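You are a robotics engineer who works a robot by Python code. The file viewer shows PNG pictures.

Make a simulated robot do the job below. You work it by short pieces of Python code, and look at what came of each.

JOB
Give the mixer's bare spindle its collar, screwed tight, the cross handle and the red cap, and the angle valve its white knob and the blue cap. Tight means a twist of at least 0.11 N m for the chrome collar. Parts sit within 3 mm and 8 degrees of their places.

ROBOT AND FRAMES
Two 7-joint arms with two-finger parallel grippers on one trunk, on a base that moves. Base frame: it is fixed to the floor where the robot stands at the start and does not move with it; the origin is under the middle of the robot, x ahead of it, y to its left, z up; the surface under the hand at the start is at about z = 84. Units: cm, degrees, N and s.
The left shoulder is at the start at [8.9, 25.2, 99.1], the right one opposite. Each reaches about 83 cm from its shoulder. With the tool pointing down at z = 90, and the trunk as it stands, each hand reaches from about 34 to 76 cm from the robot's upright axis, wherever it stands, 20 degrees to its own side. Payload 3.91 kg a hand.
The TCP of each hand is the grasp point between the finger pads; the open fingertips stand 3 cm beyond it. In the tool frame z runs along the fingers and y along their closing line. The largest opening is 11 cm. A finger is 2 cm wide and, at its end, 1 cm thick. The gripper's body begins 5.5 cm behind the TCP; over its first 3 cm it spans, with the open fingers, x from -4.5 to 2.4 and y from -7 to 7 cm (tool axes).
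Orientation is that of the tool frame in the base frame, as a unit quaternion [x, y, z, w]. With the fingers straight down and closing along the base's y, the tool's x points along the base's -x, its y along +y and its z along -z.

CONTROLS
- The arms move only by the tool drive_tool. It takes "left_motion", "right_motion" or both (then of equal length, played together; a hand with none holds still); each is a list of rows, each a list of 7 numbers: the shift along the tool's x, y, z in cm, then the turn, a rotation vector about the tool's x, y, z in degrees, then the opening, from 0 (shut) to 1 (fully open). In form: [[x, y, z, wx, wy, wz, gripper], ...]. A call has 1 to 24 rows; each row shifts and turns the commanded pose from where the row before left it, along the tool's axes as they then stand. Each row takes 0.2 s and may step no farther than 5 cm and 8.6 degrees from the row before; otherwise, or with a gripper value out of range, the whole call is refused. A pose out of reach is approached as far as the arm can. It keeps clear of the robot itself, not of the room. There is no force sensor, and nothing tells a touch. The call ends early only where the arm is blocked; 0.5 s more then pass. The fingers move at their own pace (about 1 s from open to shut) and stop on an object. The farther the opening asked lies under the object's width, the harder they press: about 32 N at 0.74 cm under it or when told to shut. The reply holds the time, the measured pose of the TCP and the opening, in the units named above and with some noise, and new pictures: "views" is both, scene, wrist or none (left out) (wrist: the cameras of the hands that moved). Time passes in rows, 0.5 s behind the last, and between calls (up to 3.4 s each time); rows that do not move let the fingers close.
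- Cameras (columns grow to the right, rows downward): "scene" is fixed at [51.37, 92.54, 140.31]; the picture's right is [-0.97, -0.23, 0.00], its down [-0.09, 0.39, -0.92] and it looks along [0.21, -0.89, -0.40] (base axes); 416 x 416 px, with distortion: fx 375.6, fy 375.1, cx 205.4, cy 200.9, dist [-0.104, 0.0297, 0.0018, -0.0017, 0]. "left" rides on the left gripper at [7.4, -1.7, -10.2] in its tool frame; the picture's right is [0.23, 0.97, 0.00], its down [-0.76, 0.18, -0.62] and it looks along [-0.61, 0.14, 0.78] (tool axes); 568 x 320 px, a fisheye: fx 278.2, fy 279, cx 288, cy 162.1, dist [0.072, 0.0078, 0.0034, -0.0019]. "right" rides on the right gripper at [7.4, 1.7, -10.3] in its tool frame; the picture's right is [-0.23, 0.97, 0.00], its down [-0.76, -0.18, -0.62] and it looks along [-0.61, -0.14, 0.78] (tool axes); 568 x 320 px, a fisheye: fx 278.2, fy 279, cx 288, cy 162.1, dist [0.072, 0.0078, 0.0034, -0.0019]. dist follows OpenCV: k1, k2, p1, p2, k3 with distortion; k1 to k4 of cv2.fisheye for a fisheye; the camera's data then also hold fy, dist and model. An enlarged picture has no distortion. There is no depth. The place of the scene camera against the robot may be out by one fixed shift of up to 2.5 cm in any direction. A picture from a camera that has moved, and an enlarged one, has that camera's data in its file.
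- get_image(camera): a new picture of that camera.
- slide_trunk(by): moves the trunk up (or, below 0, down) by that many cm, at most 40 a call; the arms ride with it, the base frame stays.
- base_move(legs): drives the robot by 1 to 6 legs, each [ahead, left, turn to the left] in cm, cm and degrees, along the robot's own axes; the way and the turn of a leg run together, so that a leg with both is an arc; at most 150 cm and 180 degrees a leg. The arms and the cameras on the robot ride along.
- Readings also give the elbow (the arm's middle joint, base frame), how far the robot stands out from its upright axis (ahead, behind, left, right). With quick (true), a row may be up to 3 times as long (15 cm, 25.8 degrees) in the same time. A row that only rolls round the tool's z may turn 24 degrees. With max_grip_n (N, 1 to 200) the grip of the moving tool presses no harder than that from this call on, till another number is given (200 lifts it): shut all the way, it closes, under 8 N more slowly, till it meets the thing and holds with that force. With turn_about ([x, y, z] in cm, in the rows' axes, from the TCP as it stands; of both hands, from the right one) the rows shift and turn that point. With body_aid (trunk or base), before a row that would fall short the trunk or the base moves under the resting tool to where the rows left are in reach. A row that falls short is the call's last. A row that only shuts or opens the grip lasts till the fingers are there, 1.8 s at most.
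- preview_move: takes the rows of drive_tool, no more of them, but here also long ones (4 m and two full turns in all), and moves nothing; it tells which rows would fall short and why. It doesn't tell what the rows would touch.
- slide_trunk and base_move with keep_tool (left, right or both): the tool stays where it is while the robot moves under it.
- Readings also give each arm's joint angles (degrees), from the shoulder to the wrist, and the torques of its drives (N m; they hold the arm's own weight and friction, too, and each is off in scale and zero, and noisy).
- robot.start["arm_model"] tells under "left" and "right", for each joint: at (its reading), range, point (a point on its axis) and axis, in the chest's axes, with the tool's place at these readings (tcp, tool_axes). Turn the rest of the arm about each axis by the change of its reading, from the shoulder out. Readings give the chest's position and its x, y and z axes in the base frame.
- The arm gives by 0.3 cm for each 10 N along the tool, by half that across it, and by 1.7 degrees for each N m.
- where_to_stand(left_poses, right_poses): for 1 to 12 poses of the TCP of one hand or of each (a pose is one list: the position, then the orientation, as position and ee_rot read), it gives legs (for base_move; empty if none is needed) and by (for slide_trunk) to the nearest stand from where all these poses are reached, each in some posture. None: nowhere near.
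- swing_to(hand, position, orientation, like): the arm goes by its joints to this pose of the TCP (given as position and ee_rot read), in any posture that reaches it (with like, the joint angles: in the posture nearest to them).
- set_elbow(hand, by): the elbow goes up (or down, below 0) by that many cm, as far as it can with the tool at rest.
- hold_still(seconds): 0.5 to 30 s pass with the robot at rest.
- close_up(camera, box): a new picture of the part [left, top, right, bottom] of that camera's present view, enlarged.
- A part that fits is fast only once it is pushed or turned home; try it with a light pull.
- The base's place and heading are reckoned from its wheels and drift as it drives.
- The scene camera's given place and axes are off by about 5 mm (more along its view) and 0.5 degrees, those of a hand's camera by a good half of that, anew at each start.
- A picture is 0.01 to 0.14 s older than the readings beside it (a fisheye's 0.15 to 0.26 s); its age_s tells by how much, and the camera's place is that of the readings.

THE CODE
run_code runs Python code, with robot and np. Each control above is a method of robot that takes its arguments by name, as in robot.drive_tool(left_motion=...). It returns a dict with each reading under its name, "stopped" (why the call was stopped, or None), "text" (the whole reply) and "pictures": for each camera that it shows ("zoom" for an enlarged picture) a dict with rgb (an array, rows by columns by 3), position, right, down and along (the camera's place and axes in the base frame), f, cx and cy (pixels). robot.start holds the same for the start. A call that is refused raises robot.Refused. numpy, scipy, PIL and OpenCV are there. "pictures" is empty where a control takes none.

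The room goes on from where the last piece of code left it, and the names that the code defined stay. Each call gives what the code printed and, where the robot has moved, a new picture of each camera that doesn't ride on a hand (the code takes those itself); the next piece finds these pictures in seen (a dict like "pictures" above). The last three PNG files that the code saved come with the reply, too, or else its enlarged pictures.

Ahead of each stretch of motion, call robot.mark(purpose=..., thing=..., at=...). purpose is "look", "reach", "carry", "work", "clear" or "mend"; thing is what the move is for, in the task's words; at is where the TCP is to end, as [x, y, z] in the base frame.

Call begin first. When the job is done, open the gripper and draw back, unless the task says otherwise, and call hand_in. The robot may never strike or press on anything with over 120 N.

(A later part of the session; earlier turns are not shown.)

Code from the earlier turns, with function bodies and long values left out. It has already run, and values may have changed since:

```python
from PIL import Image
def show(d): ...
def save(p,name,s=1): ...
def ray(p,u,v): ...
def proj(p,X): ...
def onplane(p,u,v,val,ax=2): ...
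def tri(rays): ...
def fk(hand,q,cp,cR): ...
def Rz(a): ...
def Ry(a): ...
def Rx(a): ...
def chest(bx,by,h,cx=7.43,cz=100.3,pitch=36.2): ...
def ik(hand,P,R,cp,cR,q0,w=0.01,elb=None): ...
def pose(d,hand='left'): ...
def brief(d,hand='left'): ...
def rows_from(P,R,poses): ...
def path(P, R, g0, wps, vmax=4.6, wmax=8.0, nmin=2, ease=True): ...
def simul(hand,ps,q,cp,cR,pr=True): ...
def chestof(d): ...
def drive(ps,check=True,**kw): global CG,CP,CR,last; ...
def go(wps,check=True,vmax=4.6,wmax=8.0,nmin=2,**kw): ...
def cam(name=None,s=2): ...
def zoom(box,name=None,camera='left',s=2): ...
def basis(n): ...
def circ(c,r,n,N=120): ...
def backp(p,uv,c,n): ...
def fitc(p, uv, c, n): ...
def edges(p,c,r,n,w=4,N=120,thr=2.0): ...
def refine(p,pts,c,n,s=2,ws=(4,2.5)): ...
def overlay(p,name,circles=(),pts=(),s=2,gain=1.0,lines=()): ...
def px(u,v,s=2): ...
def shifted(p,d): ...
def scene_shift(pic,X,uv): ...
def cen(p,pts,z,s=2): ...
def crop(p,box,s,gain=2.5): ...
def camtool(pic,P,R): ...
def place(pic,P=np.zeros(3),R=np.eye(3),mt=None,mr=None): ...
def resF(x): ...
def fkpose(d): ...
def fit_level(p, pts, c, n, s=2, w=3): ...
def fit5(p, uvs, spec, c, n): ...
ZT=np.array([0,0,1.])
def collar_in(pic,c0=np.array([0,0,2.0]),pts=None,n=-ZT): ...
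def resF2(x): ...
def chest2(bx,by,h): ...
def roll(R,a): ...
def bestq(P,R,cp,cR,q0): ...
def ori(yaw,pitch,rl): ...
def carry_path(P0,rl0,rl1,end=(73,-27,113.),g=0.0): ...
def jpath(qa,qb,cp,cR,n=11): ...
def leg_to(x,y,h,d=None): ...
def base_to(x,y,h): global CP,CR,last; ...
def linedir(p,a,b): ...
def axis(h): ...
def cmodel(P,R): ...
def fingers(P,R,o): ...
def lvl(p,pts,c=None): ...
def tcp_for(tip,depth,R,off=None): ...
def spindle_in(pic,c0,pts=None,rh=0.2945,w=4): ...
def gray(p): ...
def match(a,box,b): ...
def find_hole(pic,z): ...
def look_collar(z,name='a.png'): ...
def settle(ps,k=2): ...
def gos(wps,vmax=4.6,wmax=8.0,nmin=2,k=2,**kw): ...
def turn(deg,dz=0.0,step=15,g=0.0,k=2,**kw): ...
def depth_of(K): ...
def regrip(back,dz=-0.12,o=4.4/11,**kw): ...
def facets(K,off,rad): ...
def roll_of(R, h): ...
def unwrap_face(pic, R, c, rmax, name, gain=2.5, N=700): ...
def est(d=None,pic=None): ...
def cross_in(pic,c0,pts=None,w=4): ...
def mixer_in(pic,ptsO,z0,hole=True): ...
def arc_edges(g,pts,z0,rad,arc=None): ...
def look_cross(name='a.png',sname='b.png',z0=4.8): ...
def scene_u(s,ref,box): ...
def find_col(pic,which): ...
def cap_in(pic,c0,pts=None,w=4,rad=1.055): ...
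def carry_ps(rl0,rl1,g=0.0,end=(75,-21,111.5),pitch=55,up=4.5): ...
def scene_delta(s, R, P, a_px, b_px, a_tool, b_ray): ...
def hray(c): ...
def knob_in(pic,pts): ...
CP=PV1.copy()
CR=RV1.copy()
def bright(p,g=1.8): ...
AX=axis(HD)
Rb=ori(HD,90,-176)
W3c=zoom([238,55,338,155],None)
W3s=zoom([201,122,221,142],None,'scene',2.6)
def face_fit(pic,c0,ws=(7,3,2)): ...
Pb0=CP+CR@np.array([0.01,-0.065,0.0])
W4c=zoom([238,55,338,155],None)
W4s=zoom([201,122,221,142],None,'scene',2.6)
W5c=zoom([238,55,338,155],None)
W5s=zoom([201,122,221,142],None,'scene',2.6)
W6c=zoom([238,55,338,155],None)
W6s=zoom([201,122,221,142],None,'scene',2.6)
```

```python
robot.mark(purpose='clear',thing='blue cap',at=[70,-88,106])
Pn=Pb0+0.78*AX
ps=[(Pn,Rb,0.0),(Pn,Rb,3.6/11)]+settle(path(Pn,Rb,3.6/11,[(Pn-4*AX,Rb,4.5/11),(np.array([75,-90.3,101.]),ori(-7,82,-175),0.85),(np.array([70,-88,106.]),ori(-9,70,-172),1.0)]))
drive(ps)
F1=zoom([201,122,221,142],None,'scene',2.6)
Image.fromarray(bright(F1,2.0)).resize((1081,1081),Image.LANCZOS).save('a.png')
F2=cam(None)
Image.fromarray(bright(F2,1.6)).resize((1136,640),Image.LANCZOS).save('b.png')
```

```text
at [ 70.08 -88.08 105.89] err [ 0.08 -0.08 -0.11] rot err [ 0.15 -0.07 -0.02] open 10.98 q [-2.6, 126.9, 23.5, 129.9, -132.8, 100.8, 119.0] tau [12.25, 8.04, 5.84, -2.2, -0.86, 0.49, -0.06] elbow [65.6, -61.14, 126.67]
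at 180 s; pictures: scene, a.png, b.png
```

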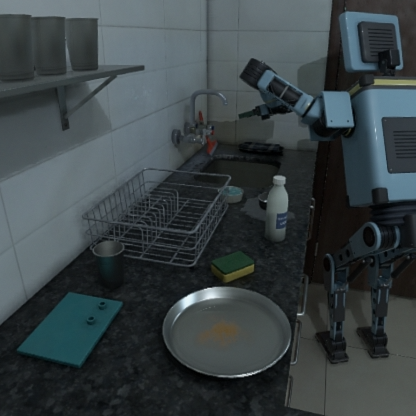

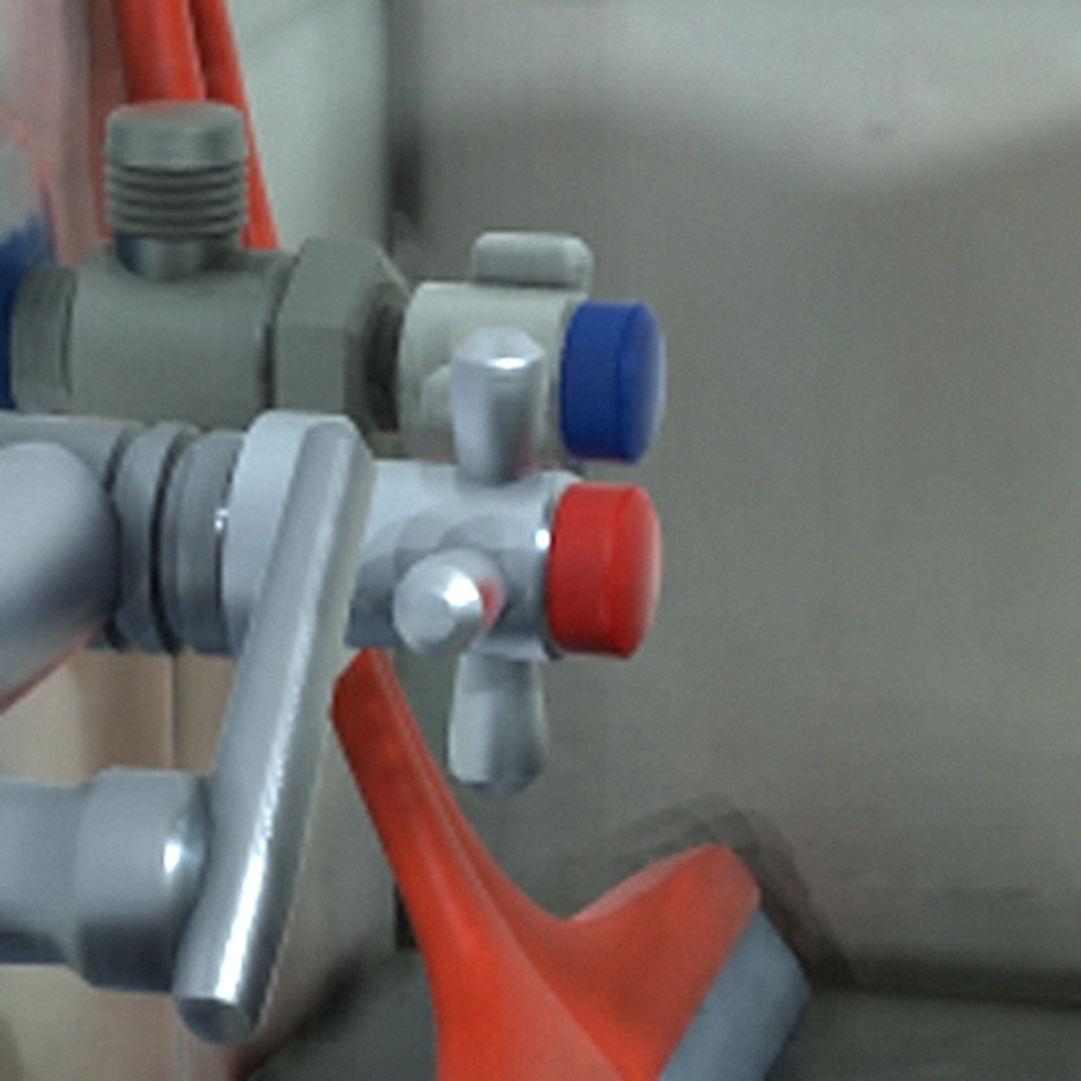

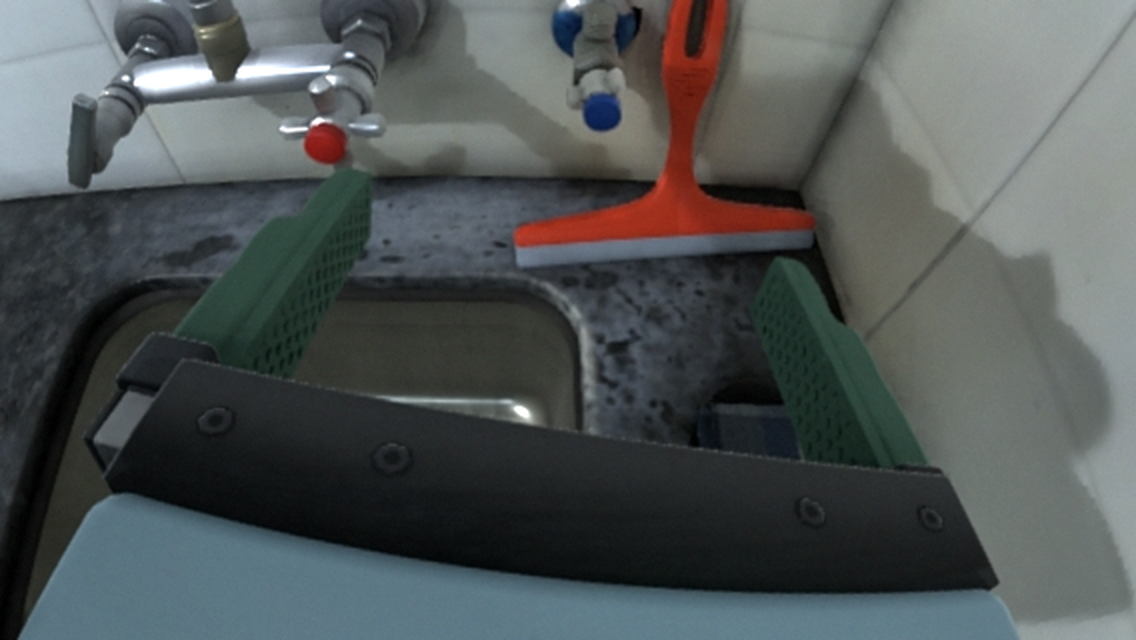

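```python
F3=zoom([130,10,210,90],None);Image.fromarray(bright(F3,1.7)).resize((1136,1136),Image.LANCZOS).save('a.png')
F4=zoom([265,0,335,70],None);Image.fromarray(bright(F4,1.7)).resize((1136,1136),Image.LANCZOS).save('b.png')
now=robot.get_image(camera='scene')['pictures']['scene'];st=robot.start['pictures']['scene']
Image.fromarray(np.hstack([bright(st,1.6),bright(now,1.6)])).resize((1664,832),Image.LANCZOS).save('c.png')
```

```text
at 180 s; pictures: a.png, b.png, c.png
```

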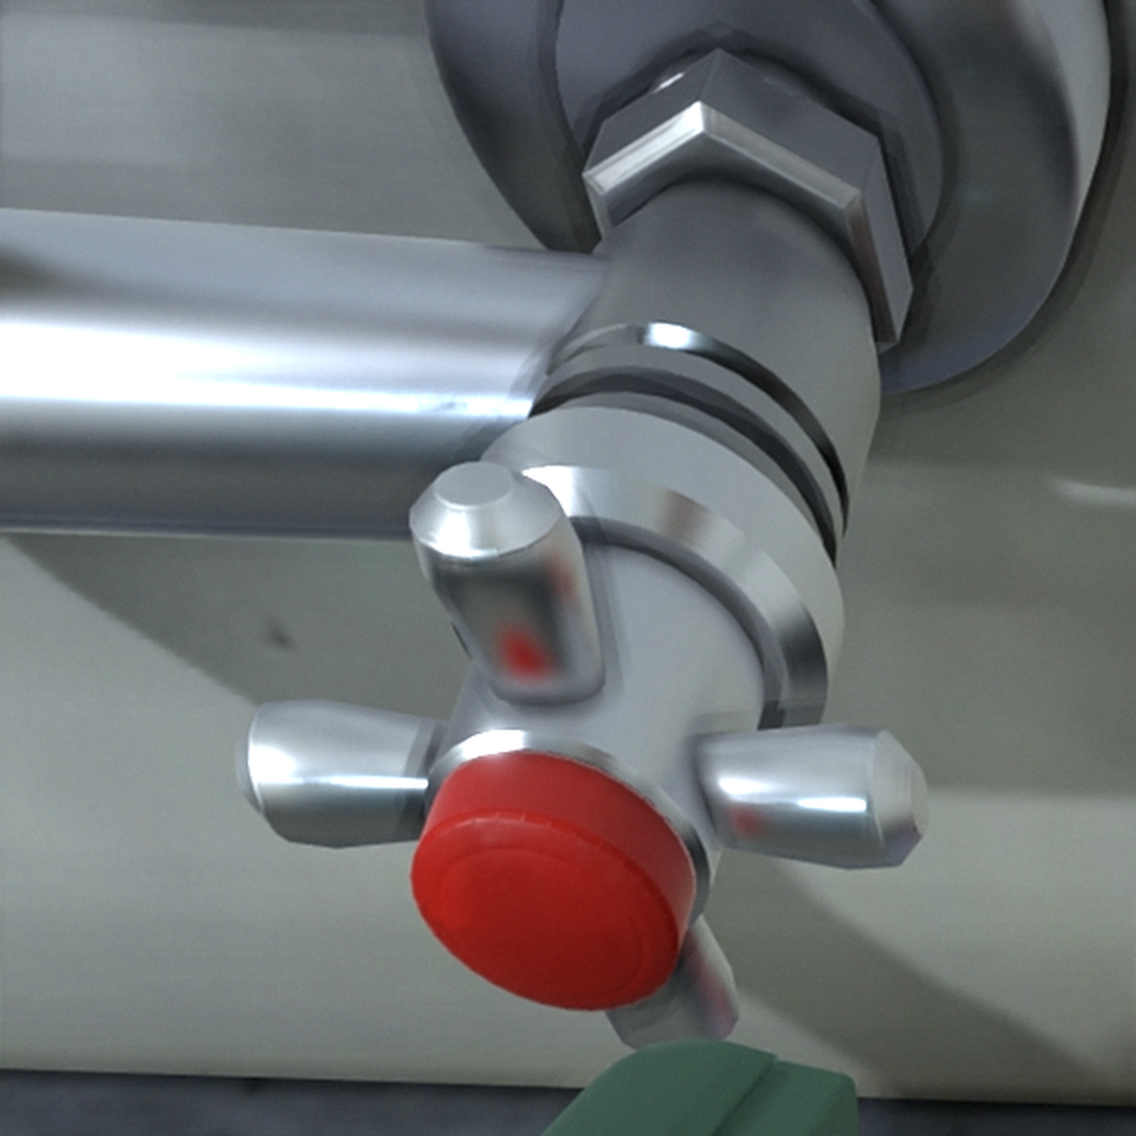

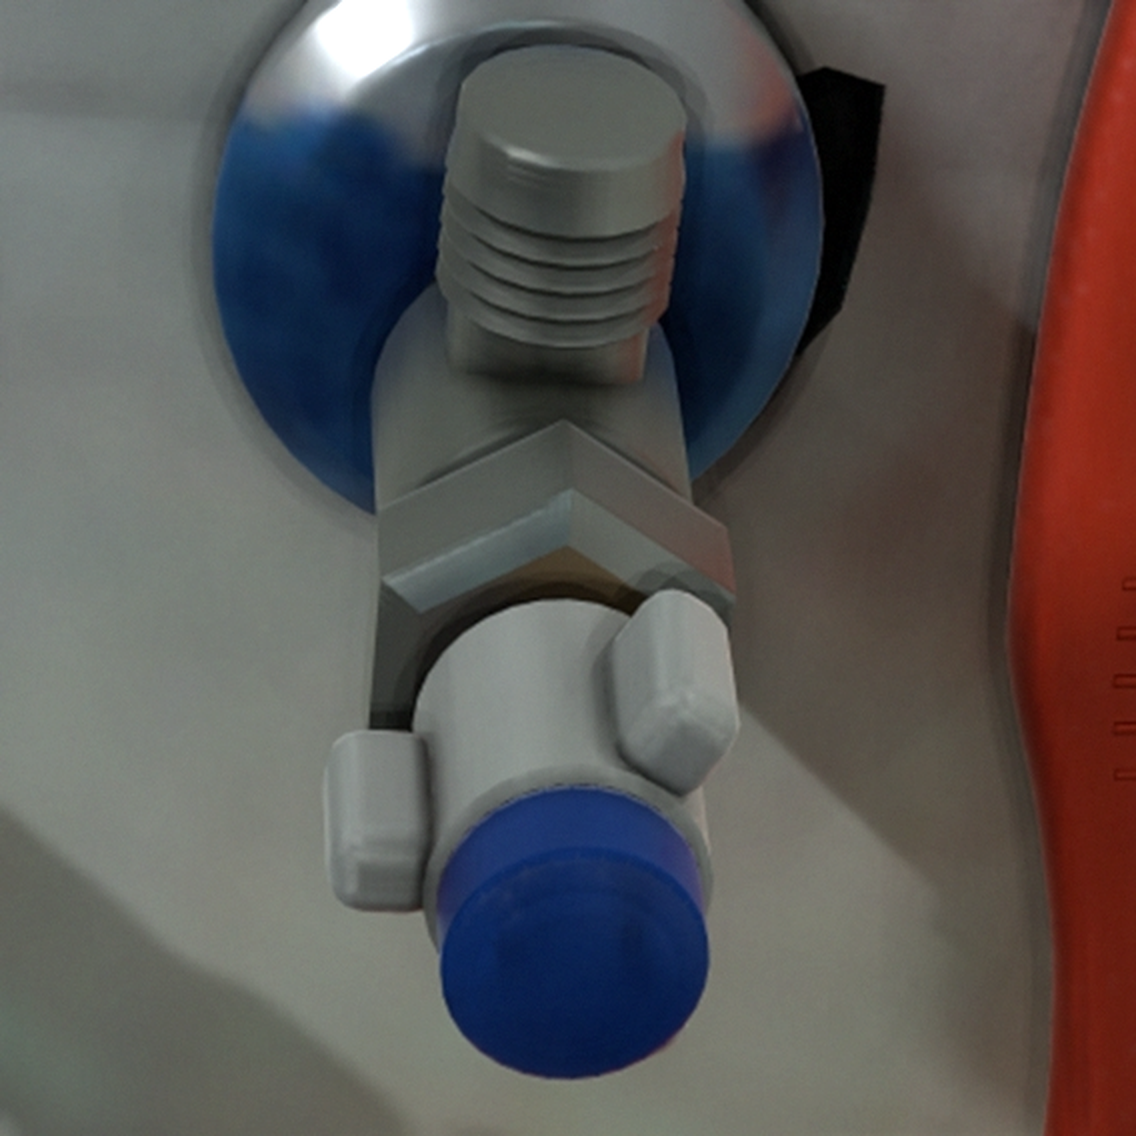

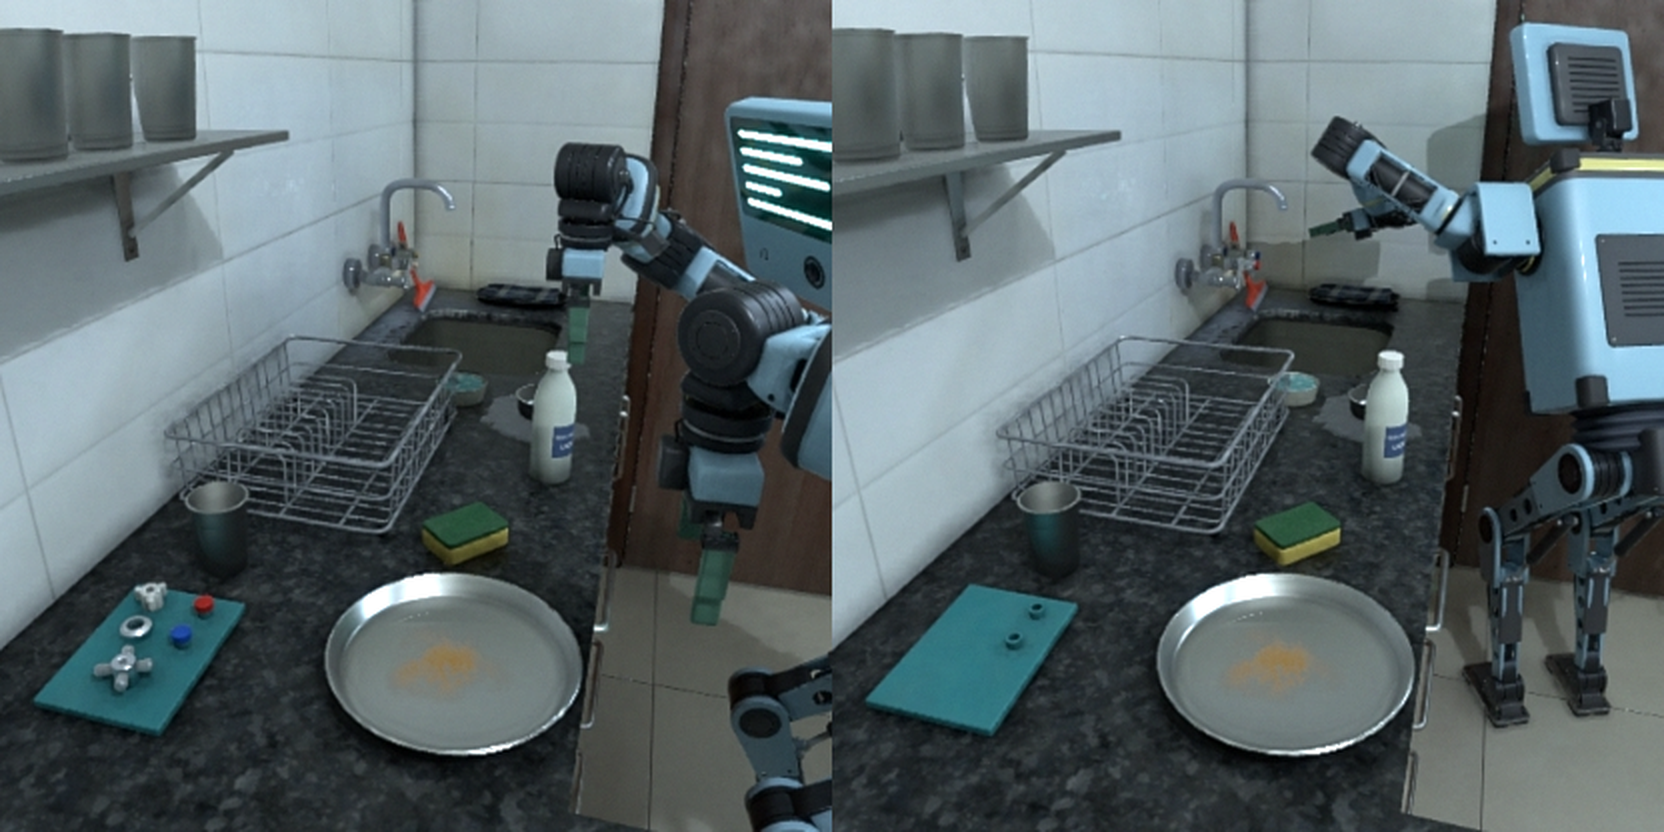

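Request:
hand_in()

```text
Handed in.
```

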